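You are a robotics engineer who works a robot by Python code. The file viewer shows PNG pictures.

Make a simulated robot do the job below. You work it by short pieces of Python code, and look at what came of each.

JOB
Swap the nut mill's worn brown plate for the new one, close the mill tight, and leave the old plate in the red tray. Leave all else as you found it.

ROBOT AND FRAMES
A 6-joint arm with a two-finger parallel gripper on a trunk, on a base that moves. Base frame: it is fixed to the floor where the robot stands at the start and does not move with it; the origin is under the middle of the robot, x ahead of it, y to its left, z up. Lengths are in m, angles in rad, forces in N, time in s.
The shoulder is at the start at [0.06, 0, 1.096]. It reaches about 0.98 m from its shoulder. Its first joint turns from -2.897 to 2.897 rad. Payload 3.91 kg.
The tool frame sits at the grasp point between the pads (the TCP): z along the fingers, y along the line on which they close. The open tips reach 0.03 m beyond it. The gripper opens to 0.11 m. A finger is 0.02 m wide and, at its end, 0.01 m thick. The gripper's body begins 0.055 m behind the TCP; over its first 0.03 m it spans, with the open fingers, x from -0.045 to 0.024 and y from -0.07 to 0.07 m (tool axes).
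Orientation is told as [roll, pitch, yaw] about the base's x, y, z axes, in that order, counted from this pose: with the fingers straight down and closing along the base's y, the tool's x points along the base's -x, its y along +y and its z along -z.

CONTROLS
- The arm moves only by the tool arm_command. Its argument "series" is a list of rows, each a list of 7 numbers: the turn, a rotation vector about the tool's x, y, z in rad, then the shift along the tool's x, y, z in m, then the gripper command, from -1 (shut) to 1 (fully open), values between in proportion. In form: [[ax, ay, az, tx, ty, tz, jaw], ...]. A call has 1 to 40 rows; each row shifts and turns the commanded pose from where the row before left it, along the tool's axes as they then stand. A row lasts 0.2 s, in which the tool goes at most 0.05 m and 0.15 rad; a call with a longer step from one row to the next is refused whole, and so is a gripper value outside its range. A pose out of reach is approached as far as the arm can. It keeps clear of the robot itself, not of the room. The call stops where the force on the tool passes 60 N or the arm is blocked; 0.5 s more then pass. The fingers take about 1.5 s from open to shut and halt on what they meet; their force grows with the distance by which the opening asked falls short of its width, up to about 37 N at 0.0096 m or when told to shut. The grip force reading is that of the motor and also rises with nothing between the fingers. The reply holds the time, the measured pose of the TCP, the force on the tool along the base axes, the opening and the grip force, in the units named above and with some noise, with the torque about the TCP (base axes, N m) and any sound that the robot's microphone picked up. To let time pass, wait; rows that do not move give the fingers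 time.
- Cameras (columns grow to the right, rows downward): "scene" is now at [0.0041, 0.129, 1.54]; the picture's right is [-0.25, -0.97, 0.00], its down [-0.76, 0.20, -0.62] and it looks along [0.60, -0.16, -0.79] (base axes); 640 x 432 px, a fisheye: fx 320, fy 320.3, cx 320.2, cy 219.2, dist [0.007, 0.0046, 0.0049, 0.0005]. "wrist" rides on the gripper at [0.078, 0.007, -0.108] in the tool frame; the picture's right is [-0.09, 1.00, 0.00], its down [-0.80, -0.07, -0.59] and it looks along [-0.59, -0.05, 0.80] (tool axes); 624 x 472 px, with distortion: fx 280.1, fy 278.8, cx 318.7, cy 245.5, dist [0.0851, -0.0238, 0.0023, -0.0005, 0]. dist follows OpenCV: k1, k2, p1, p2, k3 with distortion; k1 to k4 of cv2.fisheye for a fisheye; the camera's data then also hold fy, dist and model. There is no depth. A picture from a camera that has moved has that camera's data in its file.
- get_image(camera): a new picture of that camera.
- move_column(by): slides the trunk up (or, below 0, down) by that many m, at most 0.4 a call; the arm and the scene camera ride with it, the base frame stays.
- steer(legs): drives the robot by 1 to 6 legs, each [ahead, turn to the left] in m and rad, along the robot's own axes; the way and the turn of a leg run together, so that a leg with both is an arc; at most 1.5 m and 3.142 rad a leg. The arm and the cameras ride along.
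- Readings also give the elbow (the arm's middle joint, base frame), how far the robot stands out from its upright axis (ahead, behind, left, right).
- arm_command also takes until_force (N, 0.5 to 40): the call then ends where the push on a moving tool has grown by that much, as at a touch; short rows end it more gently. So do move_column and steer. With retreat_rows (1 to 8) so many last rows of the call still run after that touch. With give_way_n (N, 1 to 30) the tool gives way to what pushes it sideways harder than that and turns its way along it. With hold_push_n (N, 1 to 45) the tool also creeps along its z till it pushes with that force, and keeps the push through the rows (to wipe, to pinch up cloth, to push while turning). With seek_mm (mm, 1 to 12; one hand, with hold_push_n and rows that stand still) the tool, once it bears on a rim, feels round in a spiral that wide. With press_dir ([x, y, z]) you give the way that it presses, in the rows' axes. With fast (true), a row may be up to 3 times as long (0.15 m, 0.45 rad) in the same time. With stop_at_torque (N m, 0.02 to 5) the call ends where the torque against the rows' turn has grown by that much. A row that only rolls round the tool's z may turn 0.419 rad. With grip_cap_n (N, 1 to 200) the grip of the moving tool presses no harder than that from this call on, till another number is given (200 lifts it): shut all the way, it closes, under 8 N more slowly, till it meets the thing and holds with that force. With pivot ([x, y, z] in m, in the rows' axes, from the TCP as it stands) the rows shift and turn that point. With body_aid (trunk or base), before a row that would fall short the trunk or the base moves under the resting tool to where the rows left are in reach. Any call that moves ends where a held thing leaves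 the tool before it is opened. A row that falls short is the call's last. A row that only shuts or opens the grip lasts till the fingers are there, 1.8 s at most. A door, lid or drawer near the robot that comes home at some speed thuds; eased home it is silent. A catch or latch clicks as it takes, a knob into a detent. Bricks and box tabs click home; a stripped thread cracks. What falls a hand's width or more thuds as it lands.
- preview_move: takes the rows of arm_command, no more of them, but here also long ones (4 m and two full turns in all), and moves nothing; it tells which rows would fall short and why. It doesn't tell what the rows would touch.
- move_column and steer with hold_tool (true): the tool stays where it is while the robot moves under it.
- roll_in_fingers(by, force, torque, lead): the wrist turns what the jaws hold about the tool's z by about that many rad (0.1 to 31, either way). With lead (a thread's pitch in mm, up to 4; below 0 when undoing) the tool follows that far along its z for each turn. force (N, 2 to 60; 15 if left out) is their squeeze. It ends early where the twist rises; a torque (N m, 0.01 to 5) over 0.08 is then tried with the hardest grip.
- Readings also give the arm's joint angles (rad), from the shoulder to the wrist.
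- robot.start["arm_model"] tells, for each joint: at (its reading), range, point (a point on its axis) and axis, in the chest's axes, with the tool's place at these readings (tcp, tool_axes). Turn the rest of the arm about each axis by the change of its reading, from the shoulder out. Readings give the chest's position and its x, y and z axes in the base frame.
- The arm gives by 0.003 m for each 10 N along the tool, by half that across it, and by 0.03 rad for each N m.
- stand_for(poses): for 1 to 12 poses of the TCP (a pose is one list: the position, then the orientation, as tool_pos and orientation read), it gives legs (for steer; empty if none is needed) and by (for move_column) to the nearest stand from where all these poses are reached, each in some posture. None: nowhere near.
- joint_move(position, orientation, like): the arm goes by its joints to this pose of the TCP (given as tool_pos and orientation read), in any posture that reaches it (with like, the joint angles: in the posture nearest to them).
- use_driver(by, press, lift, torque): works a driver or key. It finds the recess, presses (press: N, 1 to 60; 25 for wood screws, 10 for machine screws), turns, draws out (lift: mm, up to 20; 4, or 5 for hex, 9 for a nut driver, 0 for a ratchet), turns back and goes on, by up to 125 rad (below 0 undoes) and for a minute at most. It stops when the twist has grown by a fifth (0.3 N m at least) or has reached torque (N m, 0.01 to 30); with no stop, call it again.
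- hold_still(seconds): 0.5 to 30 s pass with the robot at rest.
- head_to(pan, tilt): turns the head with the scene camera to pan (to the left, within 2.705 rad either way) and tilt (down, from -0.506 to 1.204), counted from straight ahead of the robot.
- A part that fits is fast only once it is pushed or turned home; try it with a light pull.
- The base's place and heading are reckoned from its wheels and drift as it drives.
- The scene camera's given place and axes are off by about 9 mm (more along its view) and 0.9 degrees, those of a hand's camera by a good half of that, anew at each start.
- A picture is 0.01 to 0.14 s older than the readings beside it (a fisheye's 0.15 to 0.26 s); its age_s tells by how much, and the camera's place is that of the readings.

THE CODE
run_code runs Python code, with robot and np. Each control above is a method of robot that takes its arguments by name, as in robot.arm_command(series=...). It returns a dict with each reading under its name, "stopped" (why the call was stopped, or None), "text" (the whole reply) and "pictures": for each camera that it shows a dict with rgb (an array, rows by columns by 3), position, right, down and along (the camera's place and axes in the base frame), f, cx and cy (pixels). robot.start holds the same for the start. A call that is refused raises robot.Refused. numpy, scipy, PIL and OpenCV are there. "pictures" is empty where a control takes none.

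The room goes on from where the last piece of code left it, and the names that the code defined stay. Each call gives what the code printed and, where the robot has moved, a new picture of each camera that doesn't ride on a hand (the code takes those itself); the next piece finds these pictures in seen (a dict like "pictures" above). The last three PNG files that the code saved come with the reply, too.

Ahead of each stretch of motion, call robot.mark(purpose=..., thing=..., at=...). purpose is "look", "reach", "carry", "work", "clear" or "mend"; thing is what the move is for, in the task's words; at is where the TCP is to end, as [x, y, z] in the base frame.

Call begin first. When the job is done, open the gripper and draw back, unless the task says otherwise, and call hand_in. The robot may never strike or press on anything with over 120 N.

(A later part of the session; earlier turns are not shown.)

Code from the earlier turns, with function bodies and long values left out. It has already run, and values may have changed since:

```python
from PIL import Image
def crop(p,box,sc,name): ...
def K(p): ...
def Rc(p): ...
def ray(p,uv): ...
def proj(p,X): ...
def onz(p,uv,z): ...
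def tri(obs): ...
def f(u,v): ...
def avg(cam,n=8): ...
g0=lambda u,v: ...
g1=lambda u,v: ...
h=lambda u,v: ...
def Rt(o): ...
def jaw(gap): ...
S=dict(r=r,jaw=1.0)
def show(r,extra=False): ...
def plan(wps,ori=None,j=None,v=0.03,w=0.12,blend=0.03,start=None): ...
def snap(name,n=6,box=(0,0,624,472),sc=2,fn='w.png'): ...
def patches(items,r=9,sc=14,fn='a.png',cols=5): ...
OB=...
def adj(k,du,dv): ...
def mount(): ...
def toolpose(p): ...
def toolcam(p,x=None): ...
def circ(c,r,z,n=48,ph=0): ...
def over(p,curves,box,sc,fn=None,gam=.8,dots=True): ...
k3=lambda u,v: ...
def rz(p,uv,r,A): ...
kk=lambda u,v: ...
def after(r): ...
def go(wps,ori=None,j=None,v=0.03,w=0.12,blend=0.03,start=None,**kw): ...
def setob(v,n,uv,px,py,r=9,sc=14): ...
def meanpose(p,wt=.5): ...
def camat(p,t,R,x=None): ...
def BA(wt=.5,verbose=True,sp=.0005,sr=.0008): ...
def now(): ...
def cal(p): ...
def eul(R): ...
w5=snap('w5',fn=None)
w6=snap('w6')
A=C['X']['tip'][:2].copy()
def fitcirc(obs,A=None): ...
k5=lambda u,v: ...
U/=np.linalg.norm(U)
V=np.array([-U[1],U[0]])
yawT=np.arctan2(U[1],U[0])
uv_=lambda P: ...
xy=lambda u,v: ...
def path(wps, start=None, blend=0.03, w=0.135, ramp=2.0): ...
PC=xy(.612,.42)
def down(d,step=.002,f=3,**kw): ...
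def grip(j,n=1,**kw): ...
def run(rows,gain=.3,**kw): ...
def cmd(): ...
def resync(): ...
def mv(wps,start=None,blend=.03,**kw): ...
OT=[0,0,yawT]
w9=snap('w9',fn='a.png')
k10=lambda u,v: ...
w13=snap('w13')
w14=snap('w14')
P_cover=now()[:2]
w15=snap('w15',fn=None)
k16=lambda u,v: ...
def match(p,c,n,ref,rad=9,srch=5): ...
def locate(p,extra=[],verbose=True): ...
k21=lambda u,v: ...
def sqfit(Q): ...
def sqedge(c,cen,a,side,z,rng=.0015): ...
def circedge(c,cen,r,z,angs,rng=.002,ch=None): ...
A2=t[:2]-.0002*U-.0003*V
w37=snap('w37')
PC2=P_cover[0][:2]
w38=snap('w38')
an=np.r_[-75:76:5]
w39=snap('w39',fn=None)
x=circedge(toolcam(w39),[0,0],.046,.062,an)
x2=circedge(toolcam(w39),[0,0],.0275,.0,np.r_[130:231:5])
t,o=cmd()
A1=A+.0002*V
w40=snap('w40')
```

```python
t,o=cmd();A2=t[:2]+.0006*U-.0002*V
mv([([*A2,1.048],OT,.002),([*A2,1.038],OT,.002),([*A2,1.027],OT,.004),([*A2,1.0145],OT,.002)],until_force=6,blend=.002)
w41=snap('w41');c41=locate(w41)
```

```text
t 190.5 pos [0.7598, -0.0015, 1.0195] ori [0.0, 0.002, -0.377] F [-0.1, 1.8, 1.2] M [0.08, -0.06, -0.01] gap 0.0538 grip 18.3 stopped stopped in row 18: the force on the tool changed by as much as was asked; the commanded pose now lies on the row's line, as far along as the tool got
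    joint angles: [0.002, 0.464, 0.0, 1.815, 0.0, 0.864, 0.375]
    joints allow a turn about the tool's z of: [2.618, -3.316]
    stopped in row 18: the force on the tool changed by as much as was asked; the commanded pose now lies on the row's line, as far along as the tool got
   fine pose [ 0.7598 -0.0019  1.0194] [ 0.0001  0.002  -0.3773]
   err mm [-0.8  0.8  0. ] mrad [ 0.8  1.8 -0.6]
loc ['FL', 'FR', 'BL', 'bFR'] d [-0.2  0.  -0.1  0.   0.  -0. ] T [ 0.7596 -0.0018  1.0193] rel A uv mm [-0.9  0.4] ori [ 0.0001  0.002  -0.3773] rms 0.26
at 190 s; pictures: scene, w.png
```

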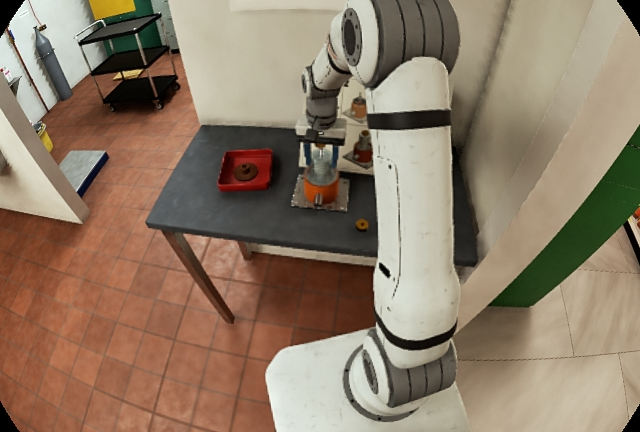

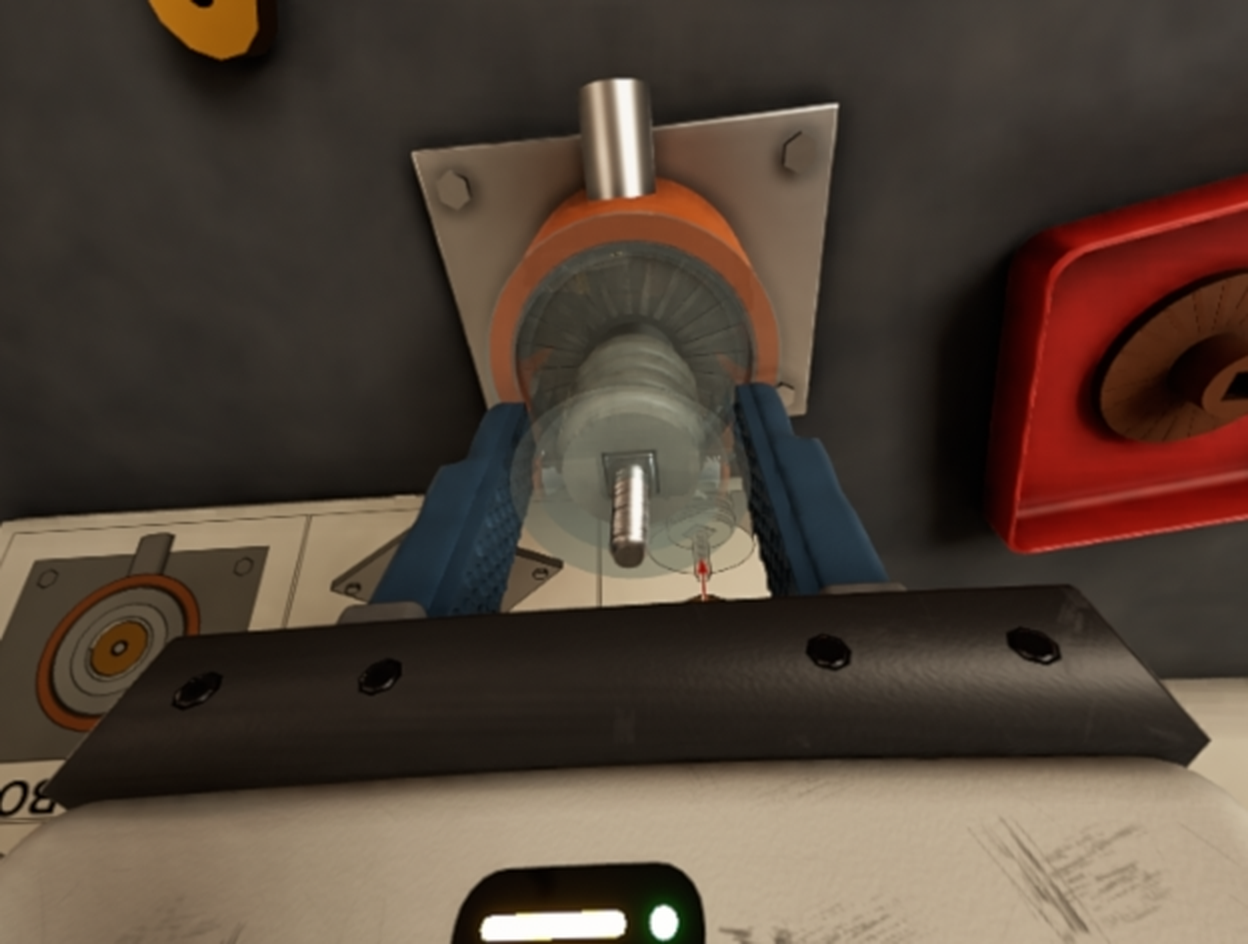

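```python
c9=cal(w9)
Q=onz(c9,np.array([h(*a) for a in[(566,448),(578,475),(603,495),(633,502),(664,493),(687,471),(695,443),(684,417),(660,399),(628,393),(597,402),(574,422)]]),.8957)[:,:2]
PN2=Q.mean(0);av=np.angle(np.sum(((Q-PN2)@[1,1j])**12))/12;print(PN2,av)
yawN=(av+np.pi/12+.114+np.pi/12)%(np.pi/6)-np.pi/12-.114;print(yawN);ON=[0,0,yawN]
robot.mark(purpose='clear',thing="mill's clear cover",at=[*A,1.019])
grip(jaw(.072))
w42=snap('w42',fn='a.png')
robot.mark(purpose='reach',thing="mill's brass nut",at=[*PN2,.912])
mv([([*A,1.10],OT,.02),([*(A*.5+PN2*.5),1.10],[0,0,(yawT+yawN)/2],.03,jaw(.05)),([*PN2,1.03],ON,.03,jaw(.05)),([*PN2,.93],ON,.02,jaw(.05)),([*PN2,.9135],ON,.008,jaw(.05))],blend=.025)
w43=snap('w43');print(circedge(toolcam(w43),[0,0],.0042,now()[0][2]-.8957,np.r_[0:360:10]),circedge(toolcam(w9),[0,0],.0042,.0157,np.r_[0:360:10]))
```

```text
[ 0.6189 -0.0747] 0.09779525846774086
-0.16400412933140857
t 191.1 pos [0.7598, -0.0015, 1.0192] ori [0.0, 0.002, -0.377] F [0.4, -0.8, -0.8] M [-0.02, 0.0, -0.01] gap 0.0716 grip 0.1 stopped None
    mean force: [0.13, -0.03, 0.66]
    joint angles: [0.002, 0.464, 0.0, 1.815, 0.0, 0.864, 0.375]
    joints allow a turn about the tool's z of: [2.618, -3.316]
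   fine pose [ 0.7598 -0.0019  1.0191] [ 0.      0.0022 -0.3773]
   err mm [-0.5  0.5 -0.3] mrad [ 0.6  1.5 -0.4]
t 195.1 pos [0.6185, -0.0741, 0.9117] ori [0.005, -0.006, -0.163] F [-0.6, 0.7, -0.4] M [0.01, 0.02, 0.01] gap 0.0516 grip 0.2 stopped None
    joint angles: [0.195, 0.435, 0.0, 2.304, 0.014, 0.4, -0.047]
    joints allow a turn about the tool's z of: [2.967, -2.967]
   fine pose [ 0.6185 -0.0744  0.9117] [ 0.0057 -0.0049 -0.163 ]
   err mm [-0.4  0.3 -1.8] mrad [ 4.9 -5.8  1. ]
[-0.0021  0.001   0.0041] [ 0.0007 -0.0002  0.0041]
at 195 s; pictures: scene, a.png, w.png
```

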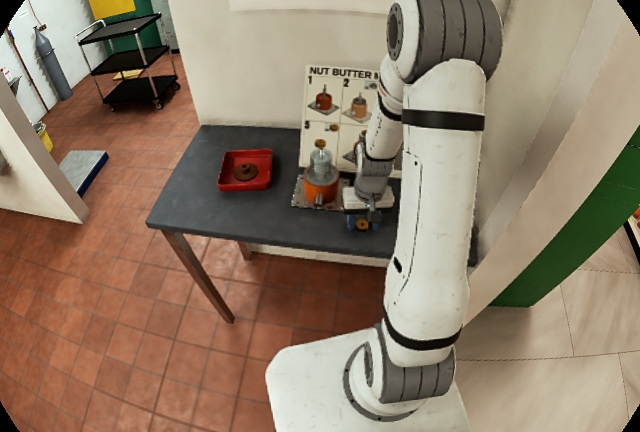

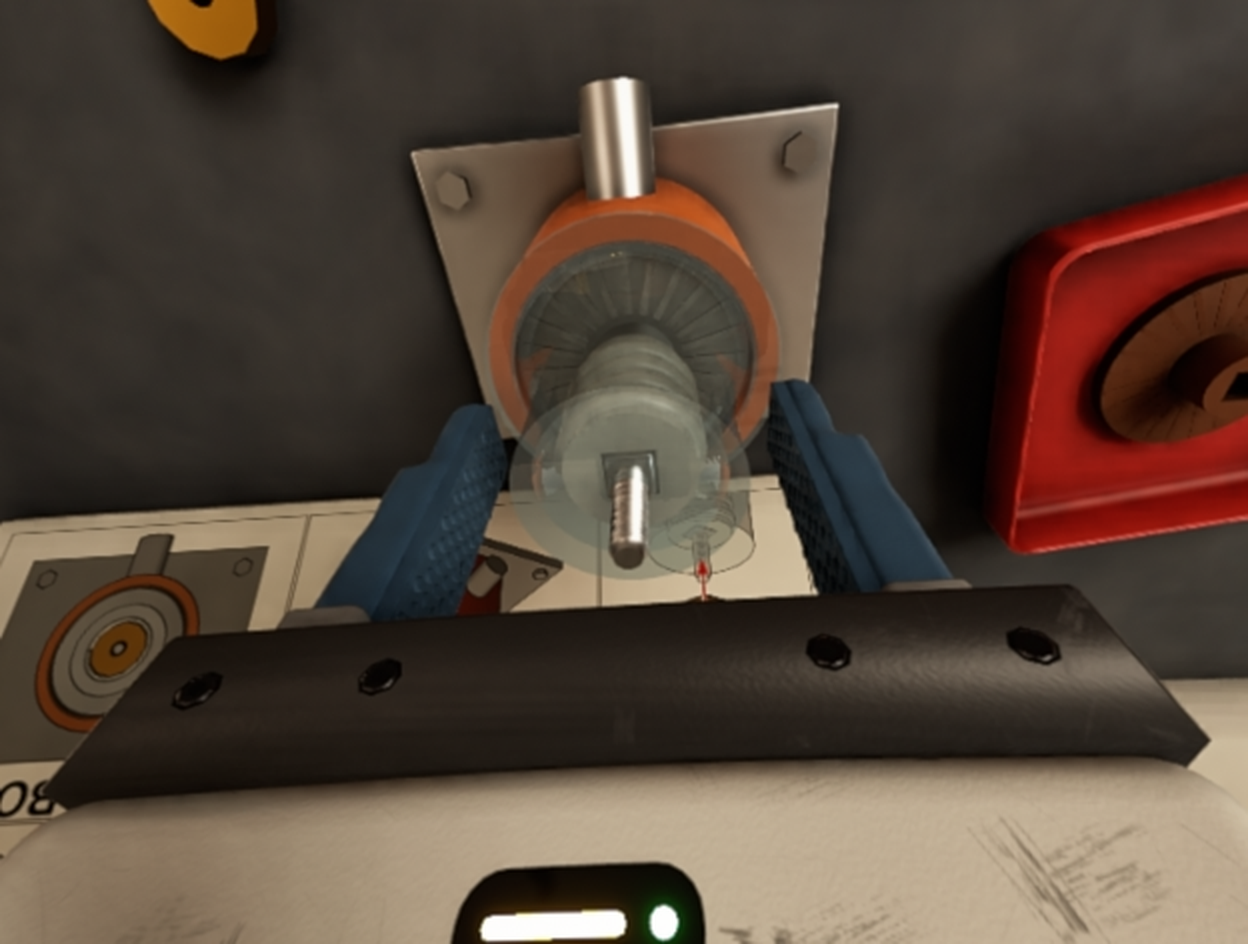

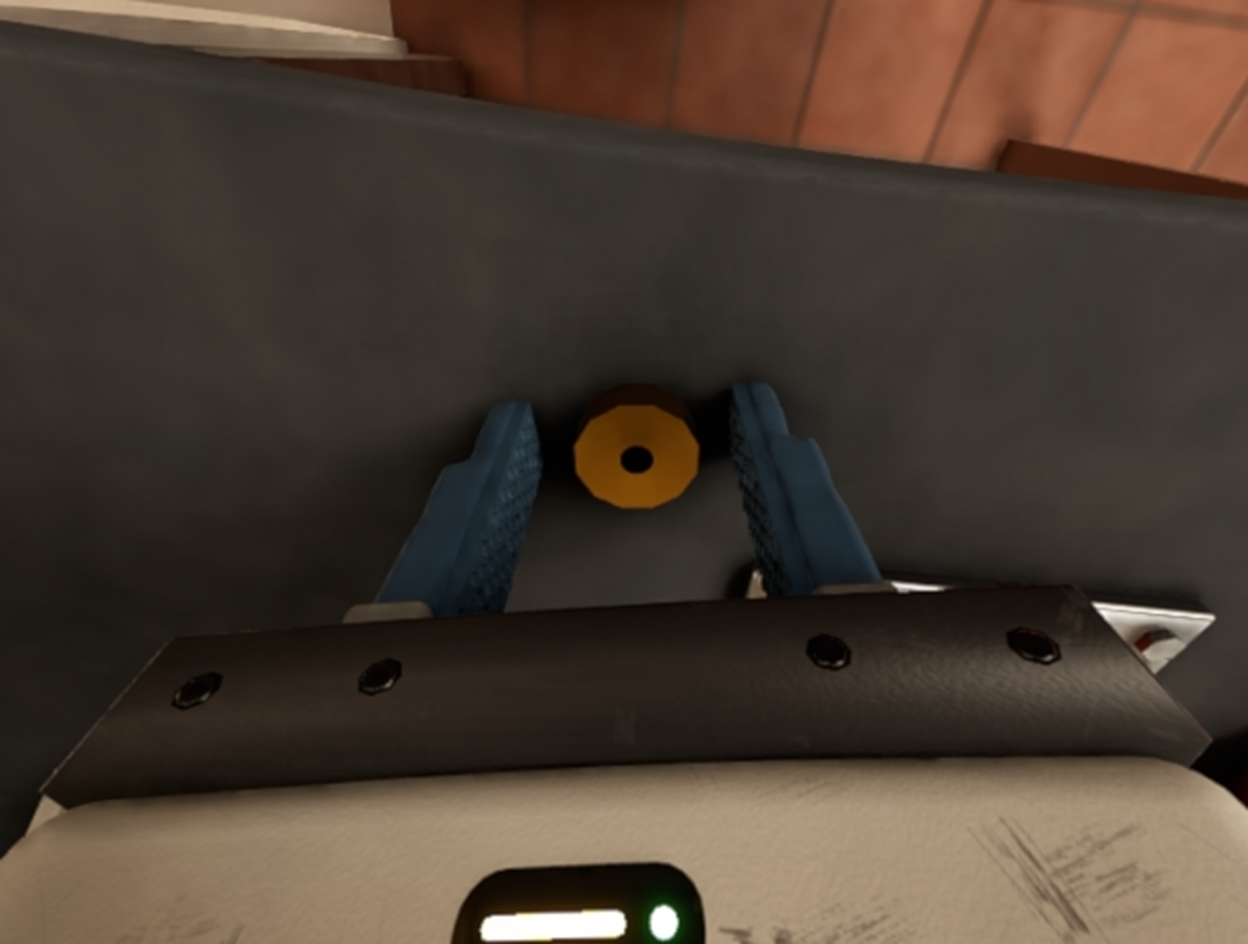

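```python
chN=np.array([1,.5,-1.])
for k in(w9,w43):print(circedge(toolcam(k),[-.001,0],.0158,.016,np.r_[0:360:3],ch=chN)*1e3)
print('w6',circedge(toolcam(w6),[-.001,0],.0158,1.0547-1.0394,np.r_[0:360:3],ch=chN)*1e3)
run([[0,0,0,-.001,.0005,0,jaw(.04)]]*2)
w44=snap('w44',fn=None);print(circedge(toolcam(w44),[0,0],.0158,.016,np.r_[0:360:3],ch=chN)*1e3)
```

```text
[ 0.4566 -0.3047 15.6509]
[-2.046   0.919  15.6045]
w6 [-0.2608 -0.0804 15.5073]
t 196.0 pos [0.6217, -0.0757, 0.9119] ori [0.005, -0.005, -0.161] F [-0.2, -0.7, -0.2] M [0.02, -0.03, -0.01] gap 0.0423 grip 0.0 stopped None
    joint angles: [0.194, 0.438, 0.0, 2.295, 0.012, 0.405, -0.045]
    joints allow a turn about the tool's z of: [2.967, -2.967]
   fine pose [ 0.6213 -0.076   0.9119] [ 0.006  -0.0043 -0.1616]
   err mm [ 0.5 -2.1 -1. ] mrad [ 3.7 -3.5  2.1]
[ 0.7894  0.4661 15.5833]
at 196 s; pictures: scene
```

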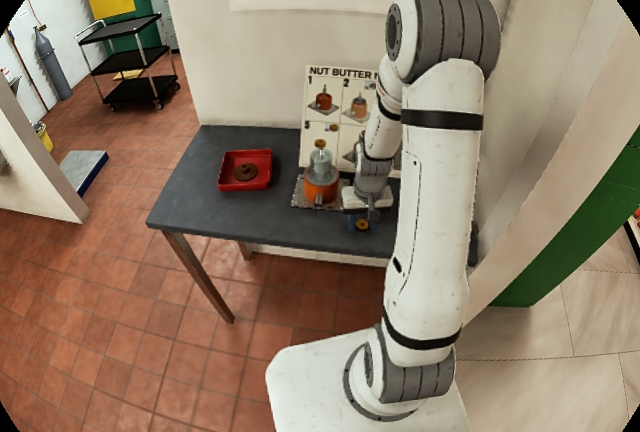

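```python
grip(-1,1,grip_cap_n=15)
w45=snap('w45',fn=None);x=circedge(toolcam(w45),[0,0],.0042,.0162,np.r_[0:360:10]);print(x*1e3)
robot.mark(purpose='carry',thing="mill's brass nut",at=[*A,1.059])
t,o=cmd();OQ=[0,0,.4];A1=A-(Rt(OQ)@[x[0],x[1],0])[:2]
mv([([t[0],t[1],1.05],o,.025),([*(A*.6+PN2*.4),1.108],[0,0,.25],.03),([*A1,1.108],OQ,.02),([*A1,1.082],OQ,.008)],blend=.04)
w46=snap('w46');c46=locate(w46);x=circedge(toolcam(w46),[0,0],.0042,.0162,np.r_[0:360:10]);print(x*1e3)
print('nut bottom rel A',(c46['T']+c46['R']@[x[0],x[1],.034]-[*A,1.0406])*1e3,cmd())
```

```text
t 196.9 pos [0.6213, -0.0751, 0.9123] ori [0.005, -0.005, -0.162] F [-1.2, 0.3, 1.0] M [-0.01, -0.02, 0.02] gap 0.0308 grip 13.3 stopped None
    mean force: [-0.37, -0.06, 0.39]
    joint angles: [0.194, 0.436, 0.0, 2.295, 0.012, 0.407, -0.044]
    joints allow a turn about the tool's z of: [2.967, -2.967]
   fine pose [ 0.6219 -0.0757  0.9127] [ 0.0055 -0.0041 -0.1622]
   err mm [ 0.8 -1.1  0. ] mrad [ 2.2 -2.2  0.8]
[ 0.9415 -0.0077  4.0948]
t 200.8 pos [0.7622, -0.0004, 1.0796] ori [0.002, -0.001, 0.399] F [0.0, -0.6, 0.1] M [-0.01, 0.0, 0.01] gap 0.0308 grip 12.5 stopped None
    joint angles: [-0.002, 0.387, 0.0, 1.744, 0.0, 1.009, -0.4]
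    joints allow a turn about the tool's z of: [3.316, -2.618]
   fine pose [ 0.7618 -0.0006  1.0807] [0.0024 0.0002 0.399 ]
   err mm [ 0.7  1.5 -1.3] mrad [ 2.1  1.1 -1. ]
loc ['FL', 'BR', 'bBR'] d [-0.5 -0.  -0.   0.   0.2 -0.1] T [ 0.7613 -0.0006  1.0807] rel A uv mm [0.3 2.1] ori [0.0025 0.0003 0.3989] rms 0.61
[ 0.9329 -0.0023  4.101 ]
nut bottom rel A [0.1144 1.573  6.0984] (array([ 0.7613, -0.0017,  1.0816]), array([0.0007, 0.0001, 0.3997]))
at 201 s; pictures: scene, w.png
```

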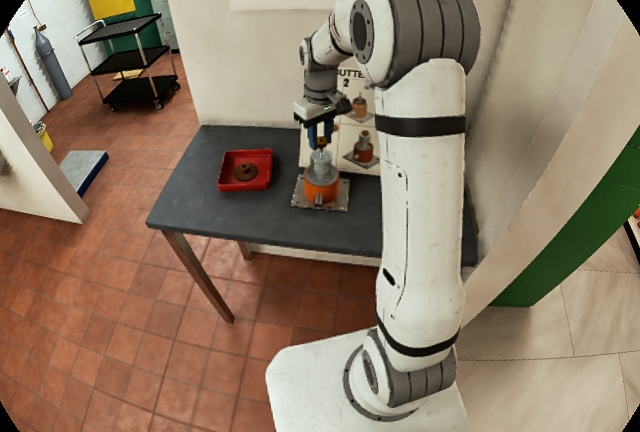

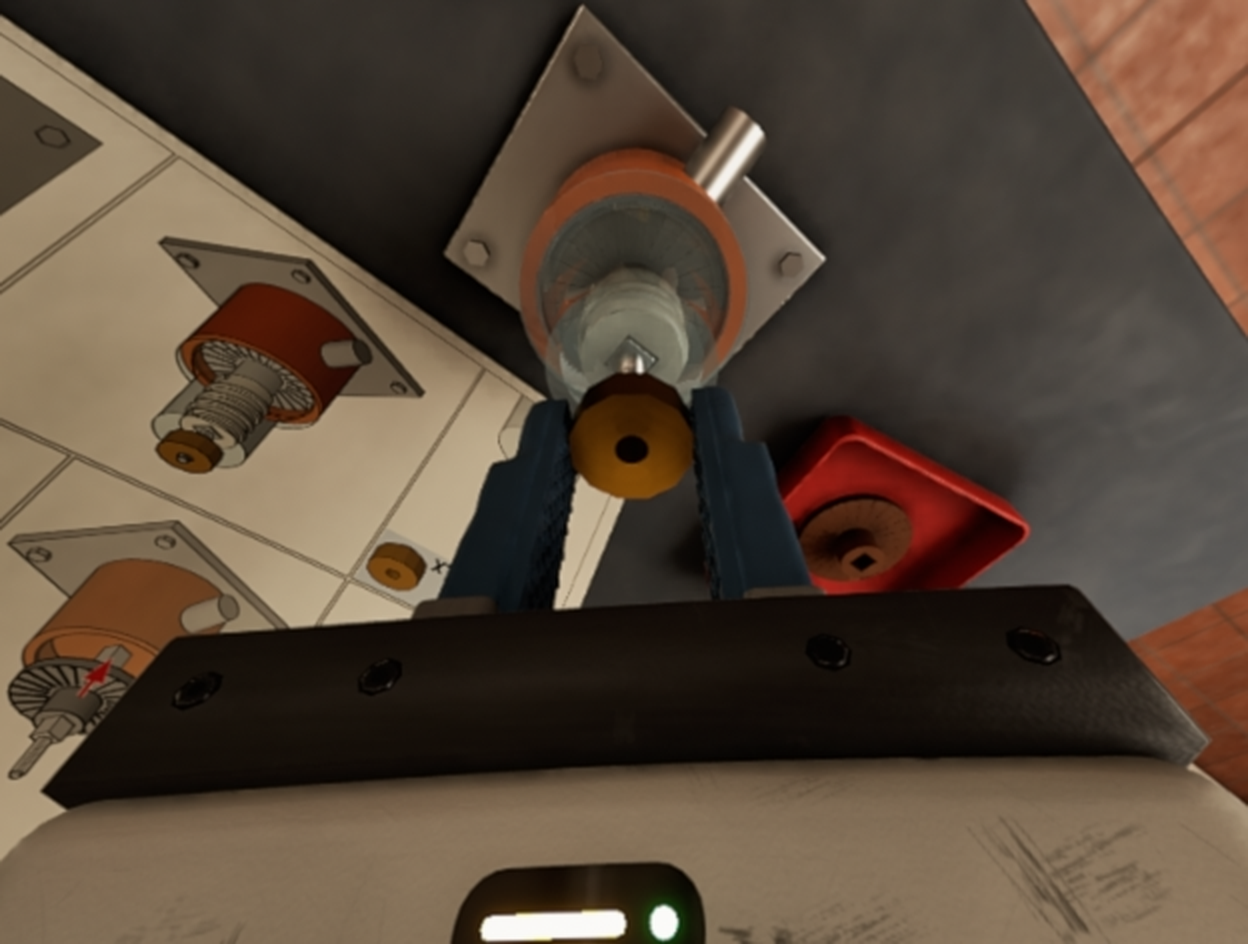

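```python
t,o=cmd()
mv([([t[0],t[1]-.0012,1.0778],OQ,.002)],until_force=4)
w47=snap('w47',fn=None);c47=locate(w47)
print('nut bottom rel A',(c47['T']+c47['R']@[x[0],x[1],.034]-[*A,1.0406])*1e3)
over(c47,[circ(A,.004,1.02,16),circ(A,.046,.956),circ(A,.0385,.9546)],(250,80,385,255),6,'b.png');
```

```text
t 201.9 pos [0.7608, -0.0004, 1.078] ori [0.002, -0.001, 0.399] F [-0.1, -0.1, -0.3] M [0.01, -0.02, -0.02] gap 0.0308 grip 13.3 stopped None
    joint angles: [0.0, 0.393, 0.0, 1.749, 0.0, 1.0, -0.4]
    joints allow a turn about the tool's z of: [3.316, -2.618]
   fine pose [ 0.7611 -0.0014  1.0779] [0.003  0.     0.3985]
   err mm [-0.2  1.5  0.1] mrad [ 2.8  1.2 -1.5]
loc ['FL', 'BR', 'bBR'] d [ 0.1 -0.3 -0.2 -0.1 -0.  -0. ] T [ 0.7612 -0.0017  1.0777] rel A uv mm [0.6 1.1] ori [0.0029 0.     0.3985] rms 0.52
nut bottom rel A [0.0416 0.5021 3.0808]
at 202 s; pictures: scene, b.png
```

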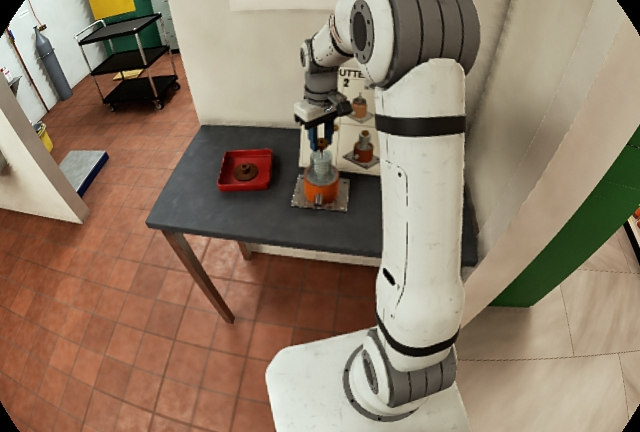

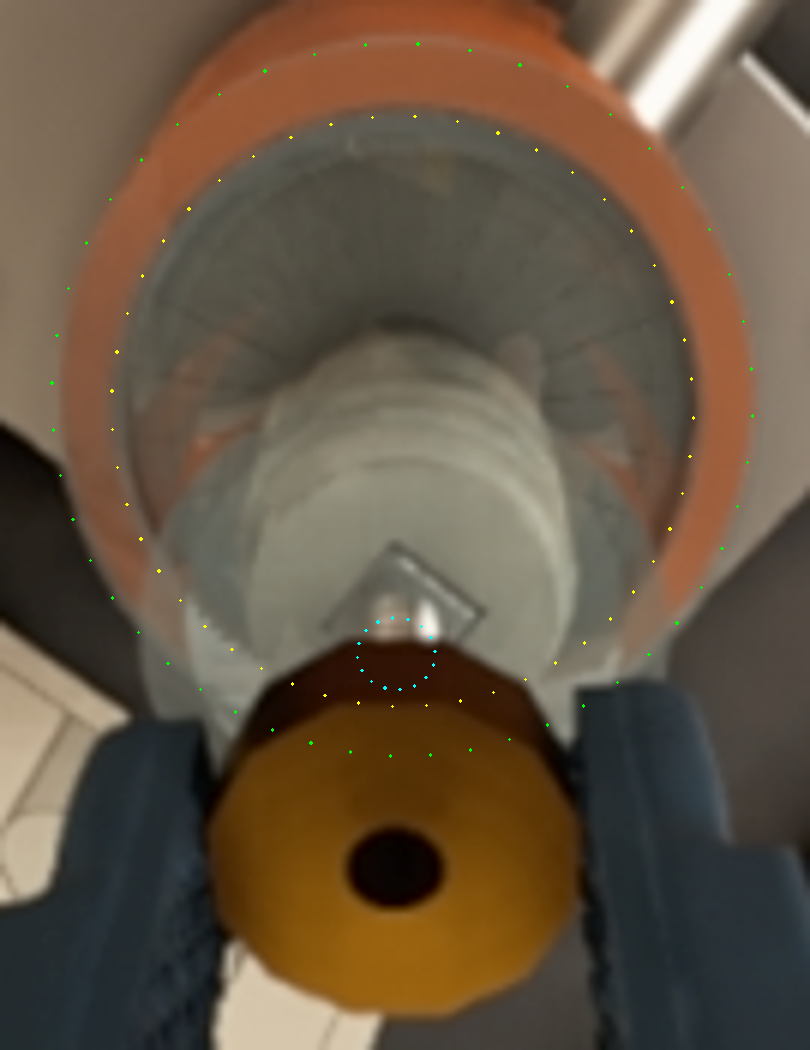

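```python
down(.024,.0015,4)
w48=snap('w48');c48=locate(w48);print(circedge(toolcam(w48),[0,0],.0042,.0162,np.r_[0:360:10])*1e3)
over(c48,[circ(A,.003,1.0406,12)],(255,150,380,270),8,'b.png');
```

```text
t 205.2 pos [0.7606, -0.0014, 1.0594] ori [0.003, 0.001, 0.399] F [-1.8, -0.6, -0.6] M [-0.01, 0.03, 0.0] gap 0.0308 grip 13.4 stopped stopped in row 14: the force on the tool changed by as much as was asked; the commanded pose now lies on the row's line, as far along as the tool got
    joint angles: [0.0, 0.414, 0.0, 1.77, 0.0, 0.96, -0.401]
    joints allow a turn about the tool's z of: [3.316, -2.618]
    stopped in row 14: the force on the tool changed by as much as was asked; the commanded pose now lies on the row's line, as far along as the tool got
   fine pose [ 0.7606 -0.002   1.06  ] [0.0029 0.0014 0.3992]
   err mm [-0.6  0.5 -0. ] mrad [ 1.3  2.  -0.4]
loc ['FL', 'BR', 'bBR'] d [ 0.   0.1 -0.2  0.1 -0.  -0. ] T [ 0.7607 -0.0019  1.0599] rel A uv mm [0.1 0.7] ori [0.003  0.0013 0.3992] rms 0.47
[ 0.9815 -0.1155  3.746 ]
at 205 s; pictures: scene, w.png, b.png
```

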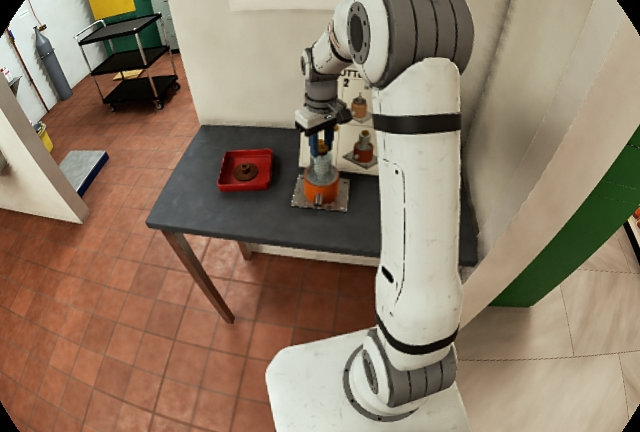

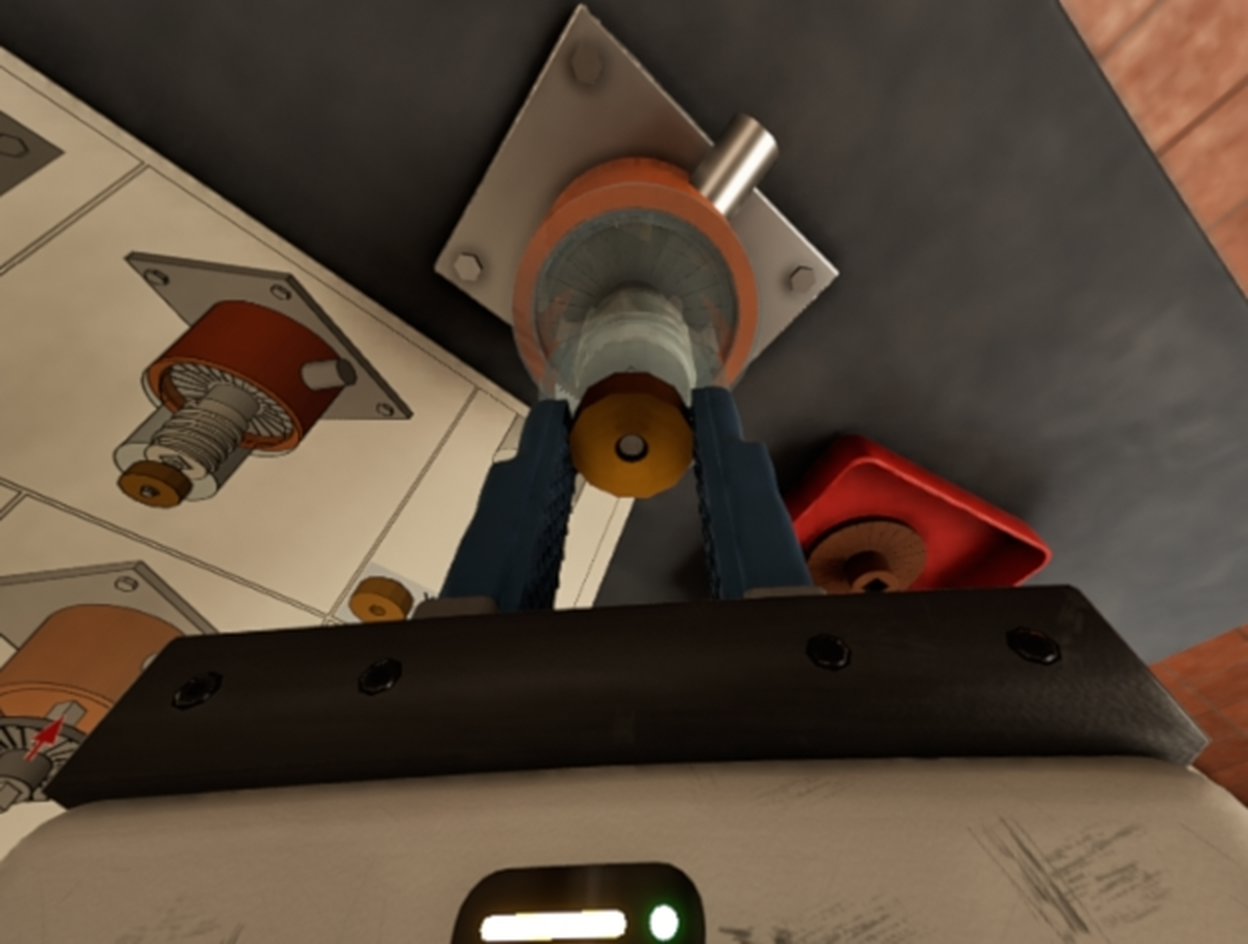

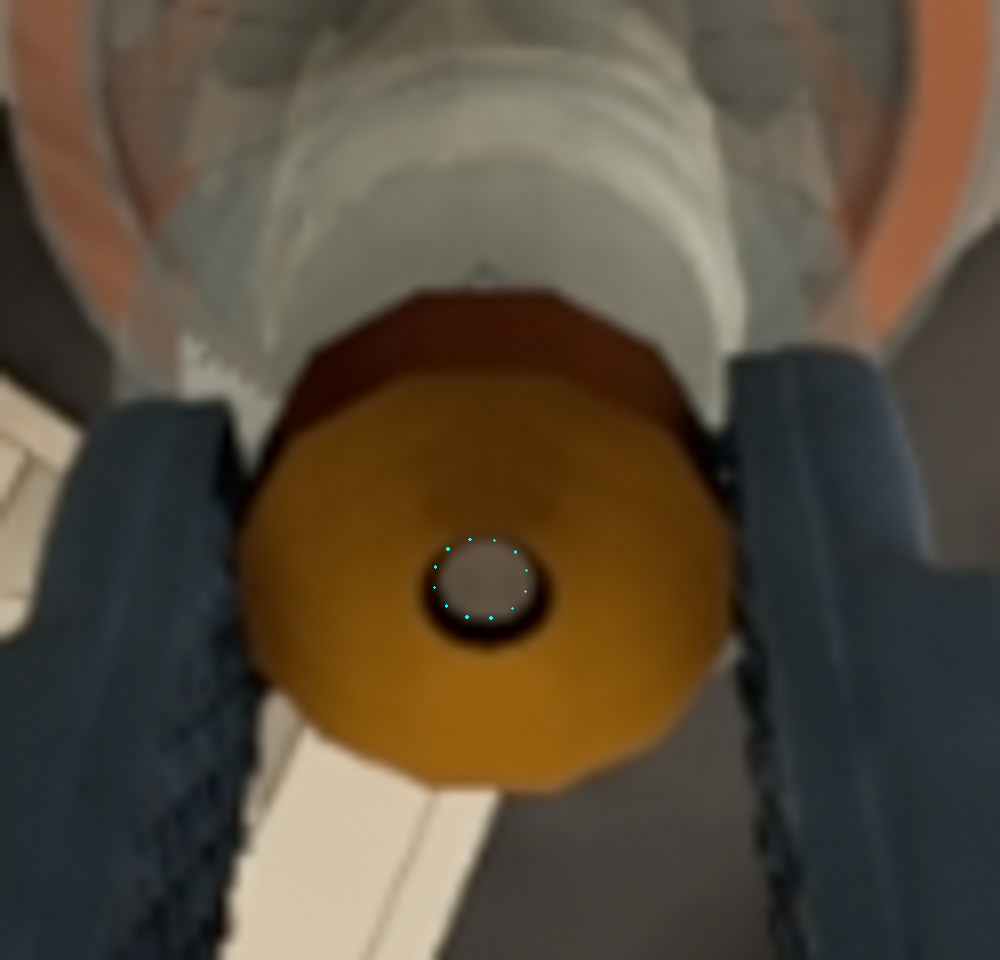

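```python
robot.mark(purpose='work',thing="mill's brass nut",at=[*A,1.054])
r=robot.roll_in_fingers(by=31,force=15,torque=0.6,lead=1.5);after(r);resync()
w49=snap('w49');c49=cal(w49)
over(c49,[circ(A,.003,1.0406,12),circ(A,.016,1.0375,24)],(255,150,380,270),8,'b.png');
```

```text
t 271.4 pos [0.7611, -0.0025, 1.0525] ori [-0.01, 0.005, -0.313] F [-0.3, -0.2, 0.6] M [0.01, 0.01, 0.02] gap 0.0482 grip 0.0 stopped the twist at the wrist rose to the torque asked for
    mean force: [-0.37, -0.28, 0.53]
    joint angles: [-0.002, 0.422, 0.0, 1.777, -0.01, 0.948, 0.319]
    fingers rolled: 25.831
    strokes: 11
    stopped: the twist at the wrist rose to the torque asked for
   fine pose [ 0.7609 -0.0023  1.0523] [-0.0097  0.0043 -0.3131]
at 271 s; pictures: scene, w.png, b.png
```

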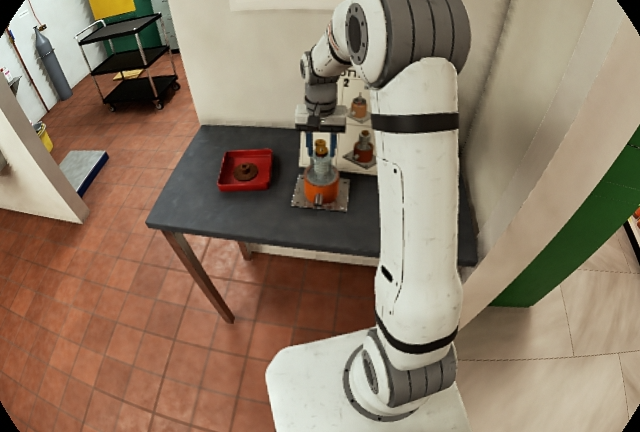

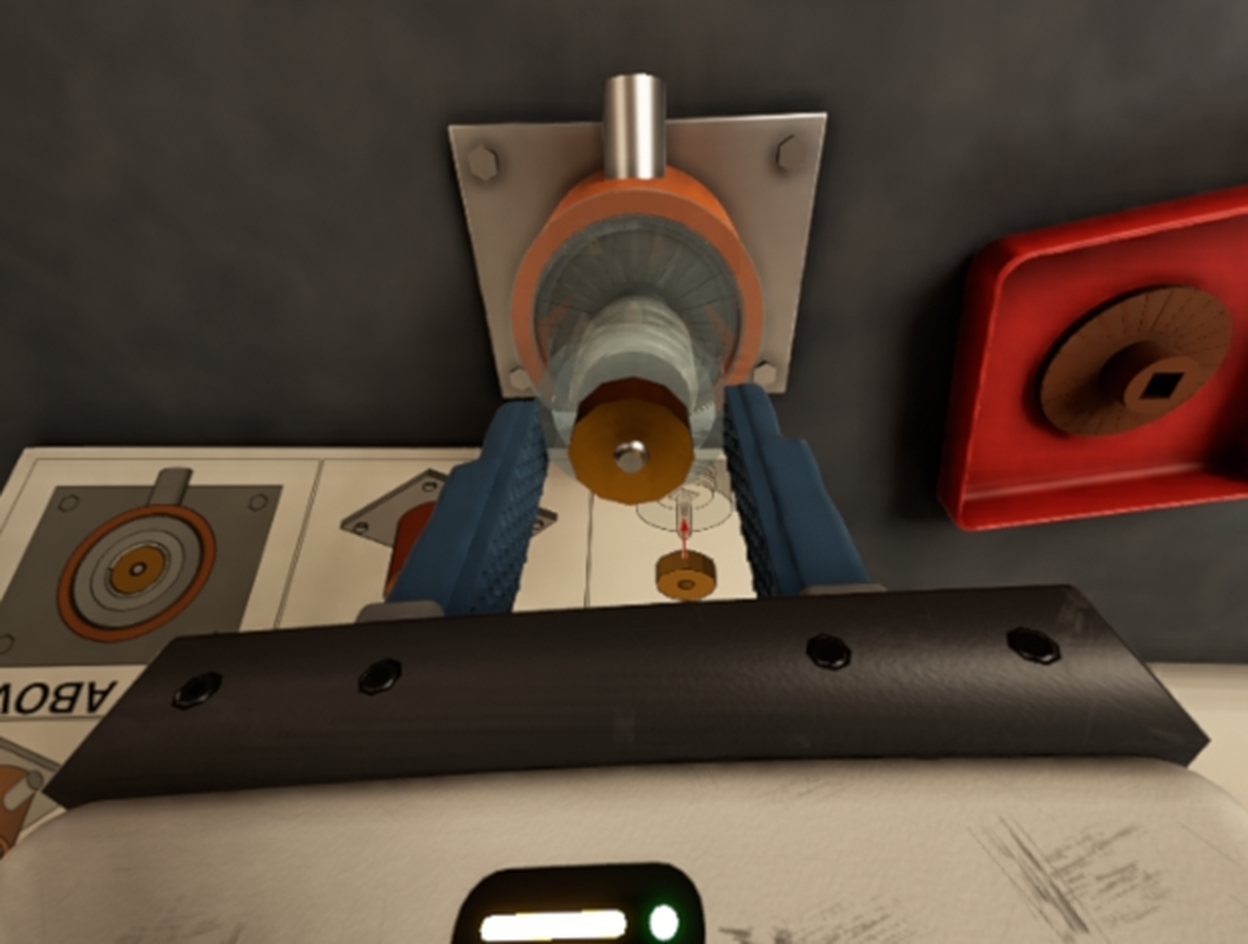

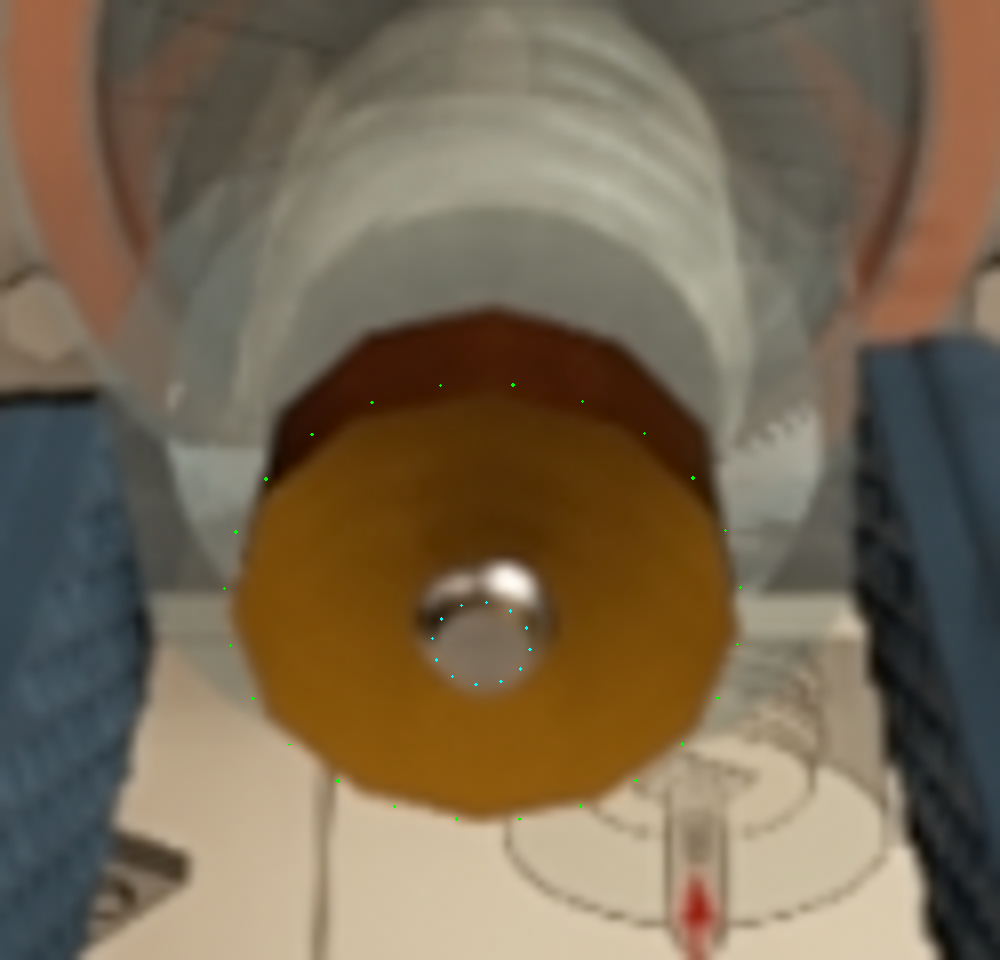

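```python
im=Image.new('RGB',(1440,720))
for i,(p,tip) in enumerate(((w5,OB[('w5','tip')]),(w49,kk(485,651)))):
    tc=toolcam(p);xx=circedge(tc,[0,0],.0158,.0158,np.r_[0:360:3],ch=chN)
    d=ray(tc,tip);o=tc['position'];s_=(xx[0]-o[0])/d[0];print('protrusion mm',(.0158-(o+s_*d)[2])*1e3,xx*1e3)
    im.paste(over(tc,[],(275,185,355,265),9),(720*i,0))
im.save('a.png')
```

```text
protrusion mm 3.864870012675402 [ 0.634  -0.3112 15.0419]
protrusion mm -105.91329385398451 [-0.0377 -0.3039 15.2024]
at 271 s; pictures: a.png
```

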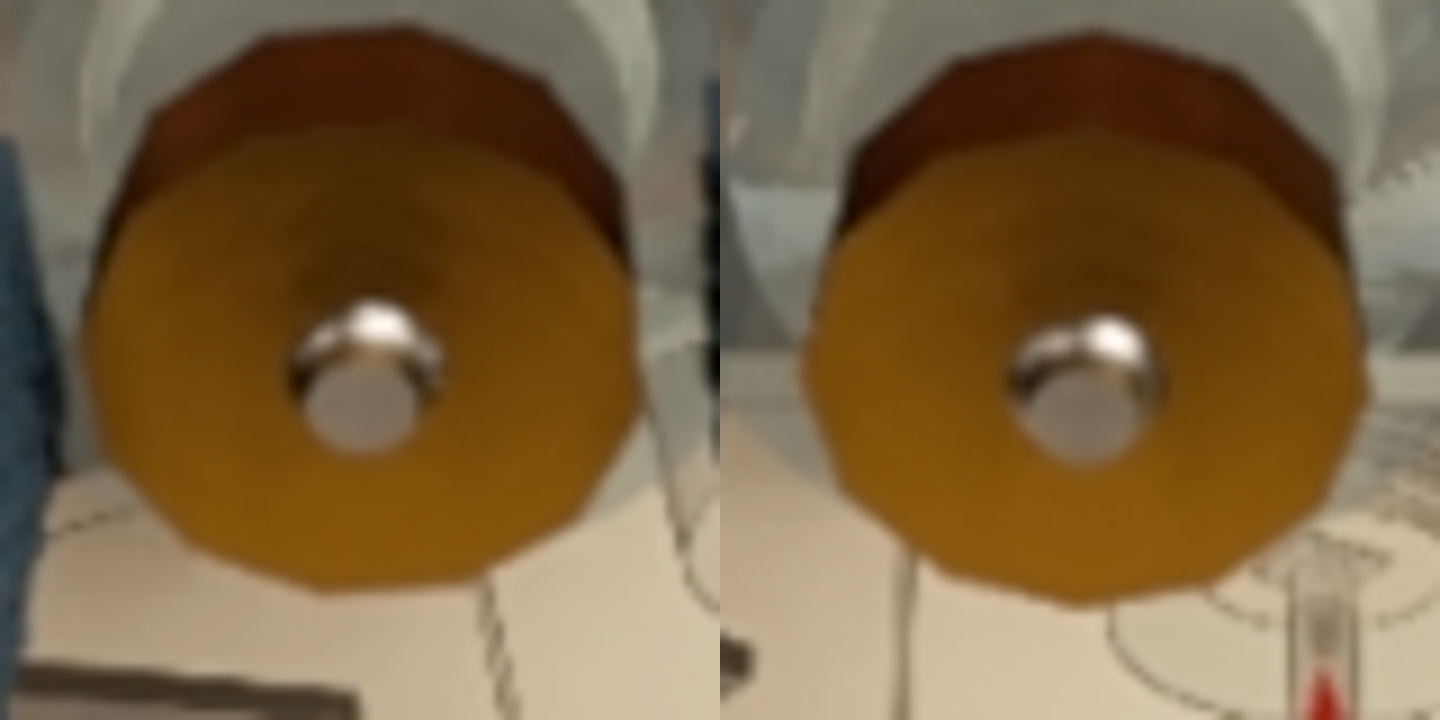

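```python
d=ray(tc,(255+485/8-.5,150+651/8-.5));o=tc['position'];pr=(.0158-(o+(xx[0]-o[0])/d[0]*d)[2])*1e3;print('protrusion mm',pr)
if abs(pr-3.86)<.5:
    E=[.62,-.13,1.17]
    robot.mark(purpose='clear',thing="nut mill",at=E)
    t,o=cmd();S['jaw']=1.0
    mv([([t[0],t[1],1.14],o,.02,1.0),(E,[0,0,-.3],.03,1.0)])
    w50=snap('w50');crop(avg('scene',4),(200,50,470,260),5,'a.png')
```

```text
protrusion mm 3.9620567045704838
t 274.4 pos [0.6192, -0.1311, 1.171] ori [-0.003, -0.003, -0.302] F [0.5, 0.3, -0.3] M [0.01, -0.04, -0.04] gap 0.1096 grip 0.1 stopped None
    joint angles: [0.326, 0.019, 0.0, 1.977, -0.003, 1.141, -0.024]
    joints allow a turn about the tool's z of: [2.967, -2.967]
   fine pose [ 0.6187 -0.1308  1.1709] [-0.0022 -0.0029 -0.3012]
   err mm [-1.3 -0.8  0.9] mrad [-2.9 -2.1 -1.2]
at 274 s; pictures: scene, w.png, a.png
```

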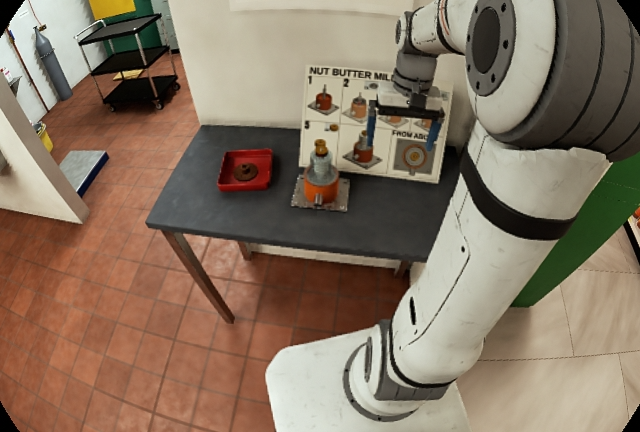

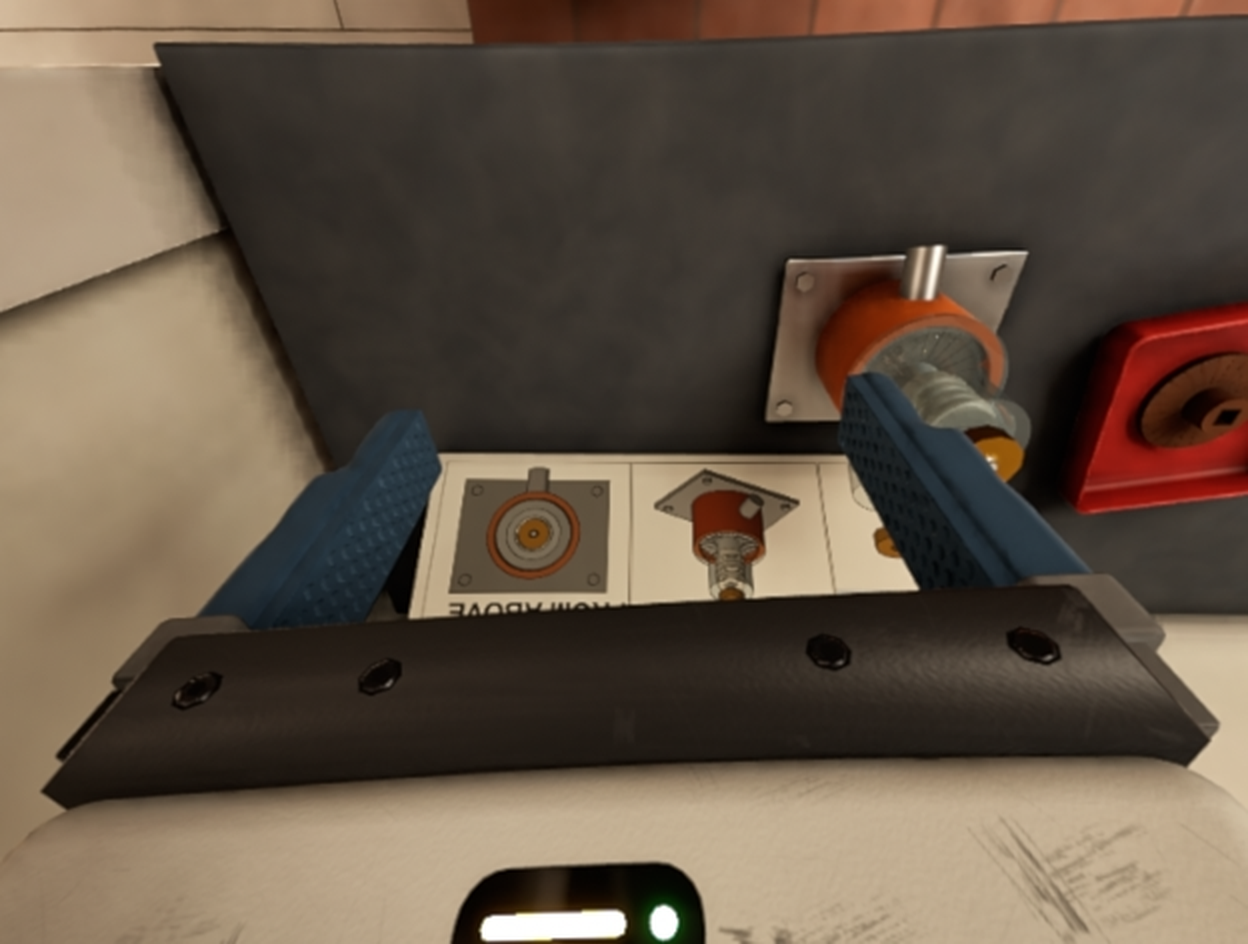

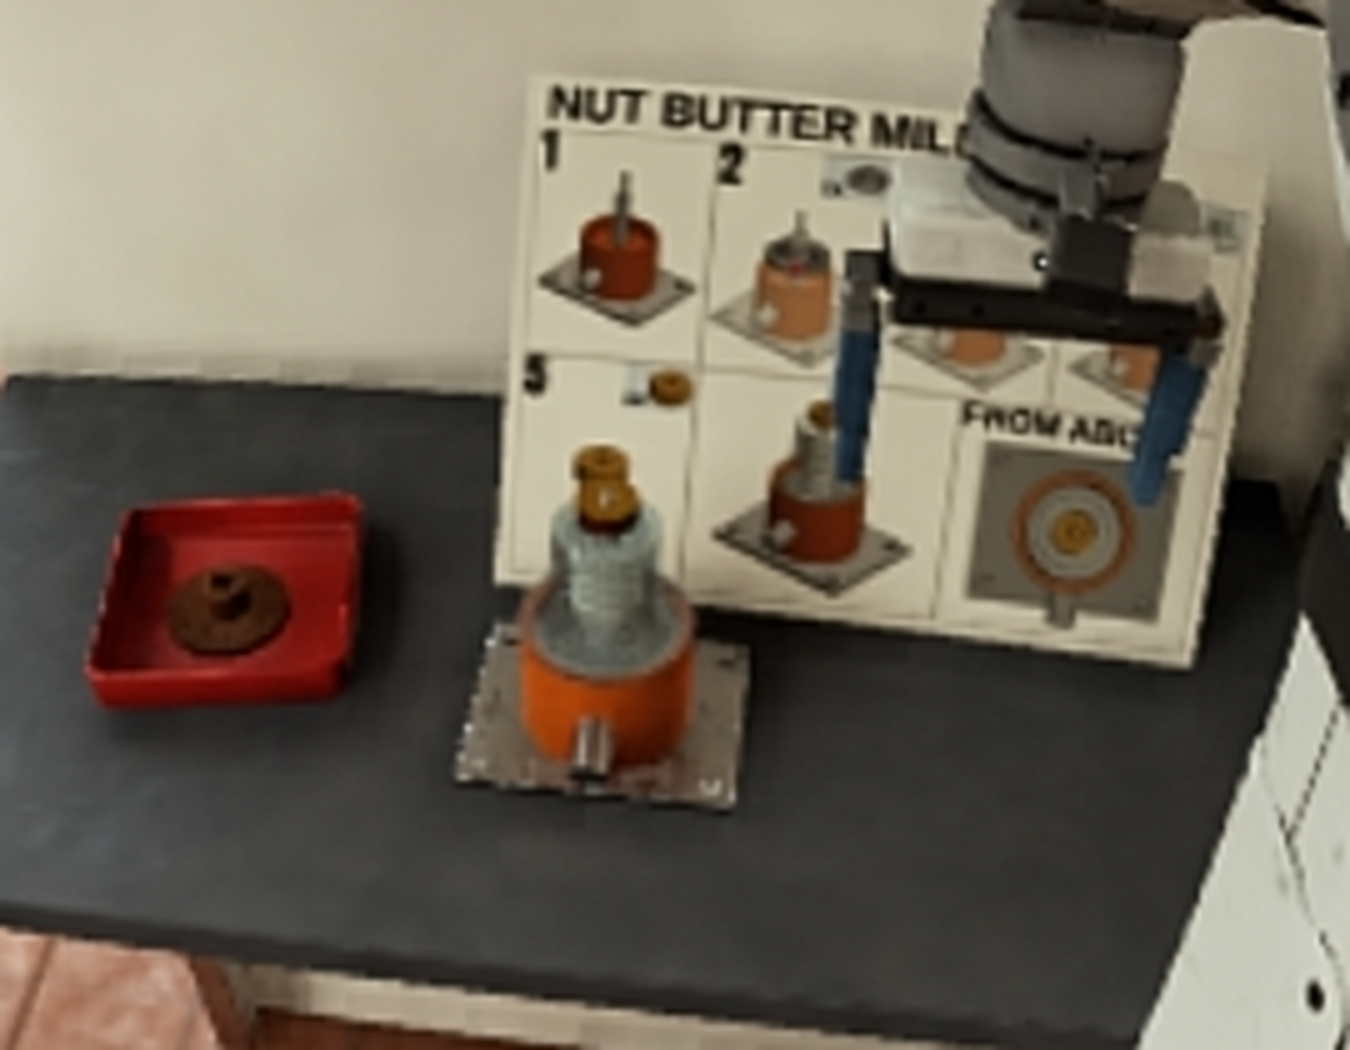

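Request:
hand_in()

```text
Handed in.
```

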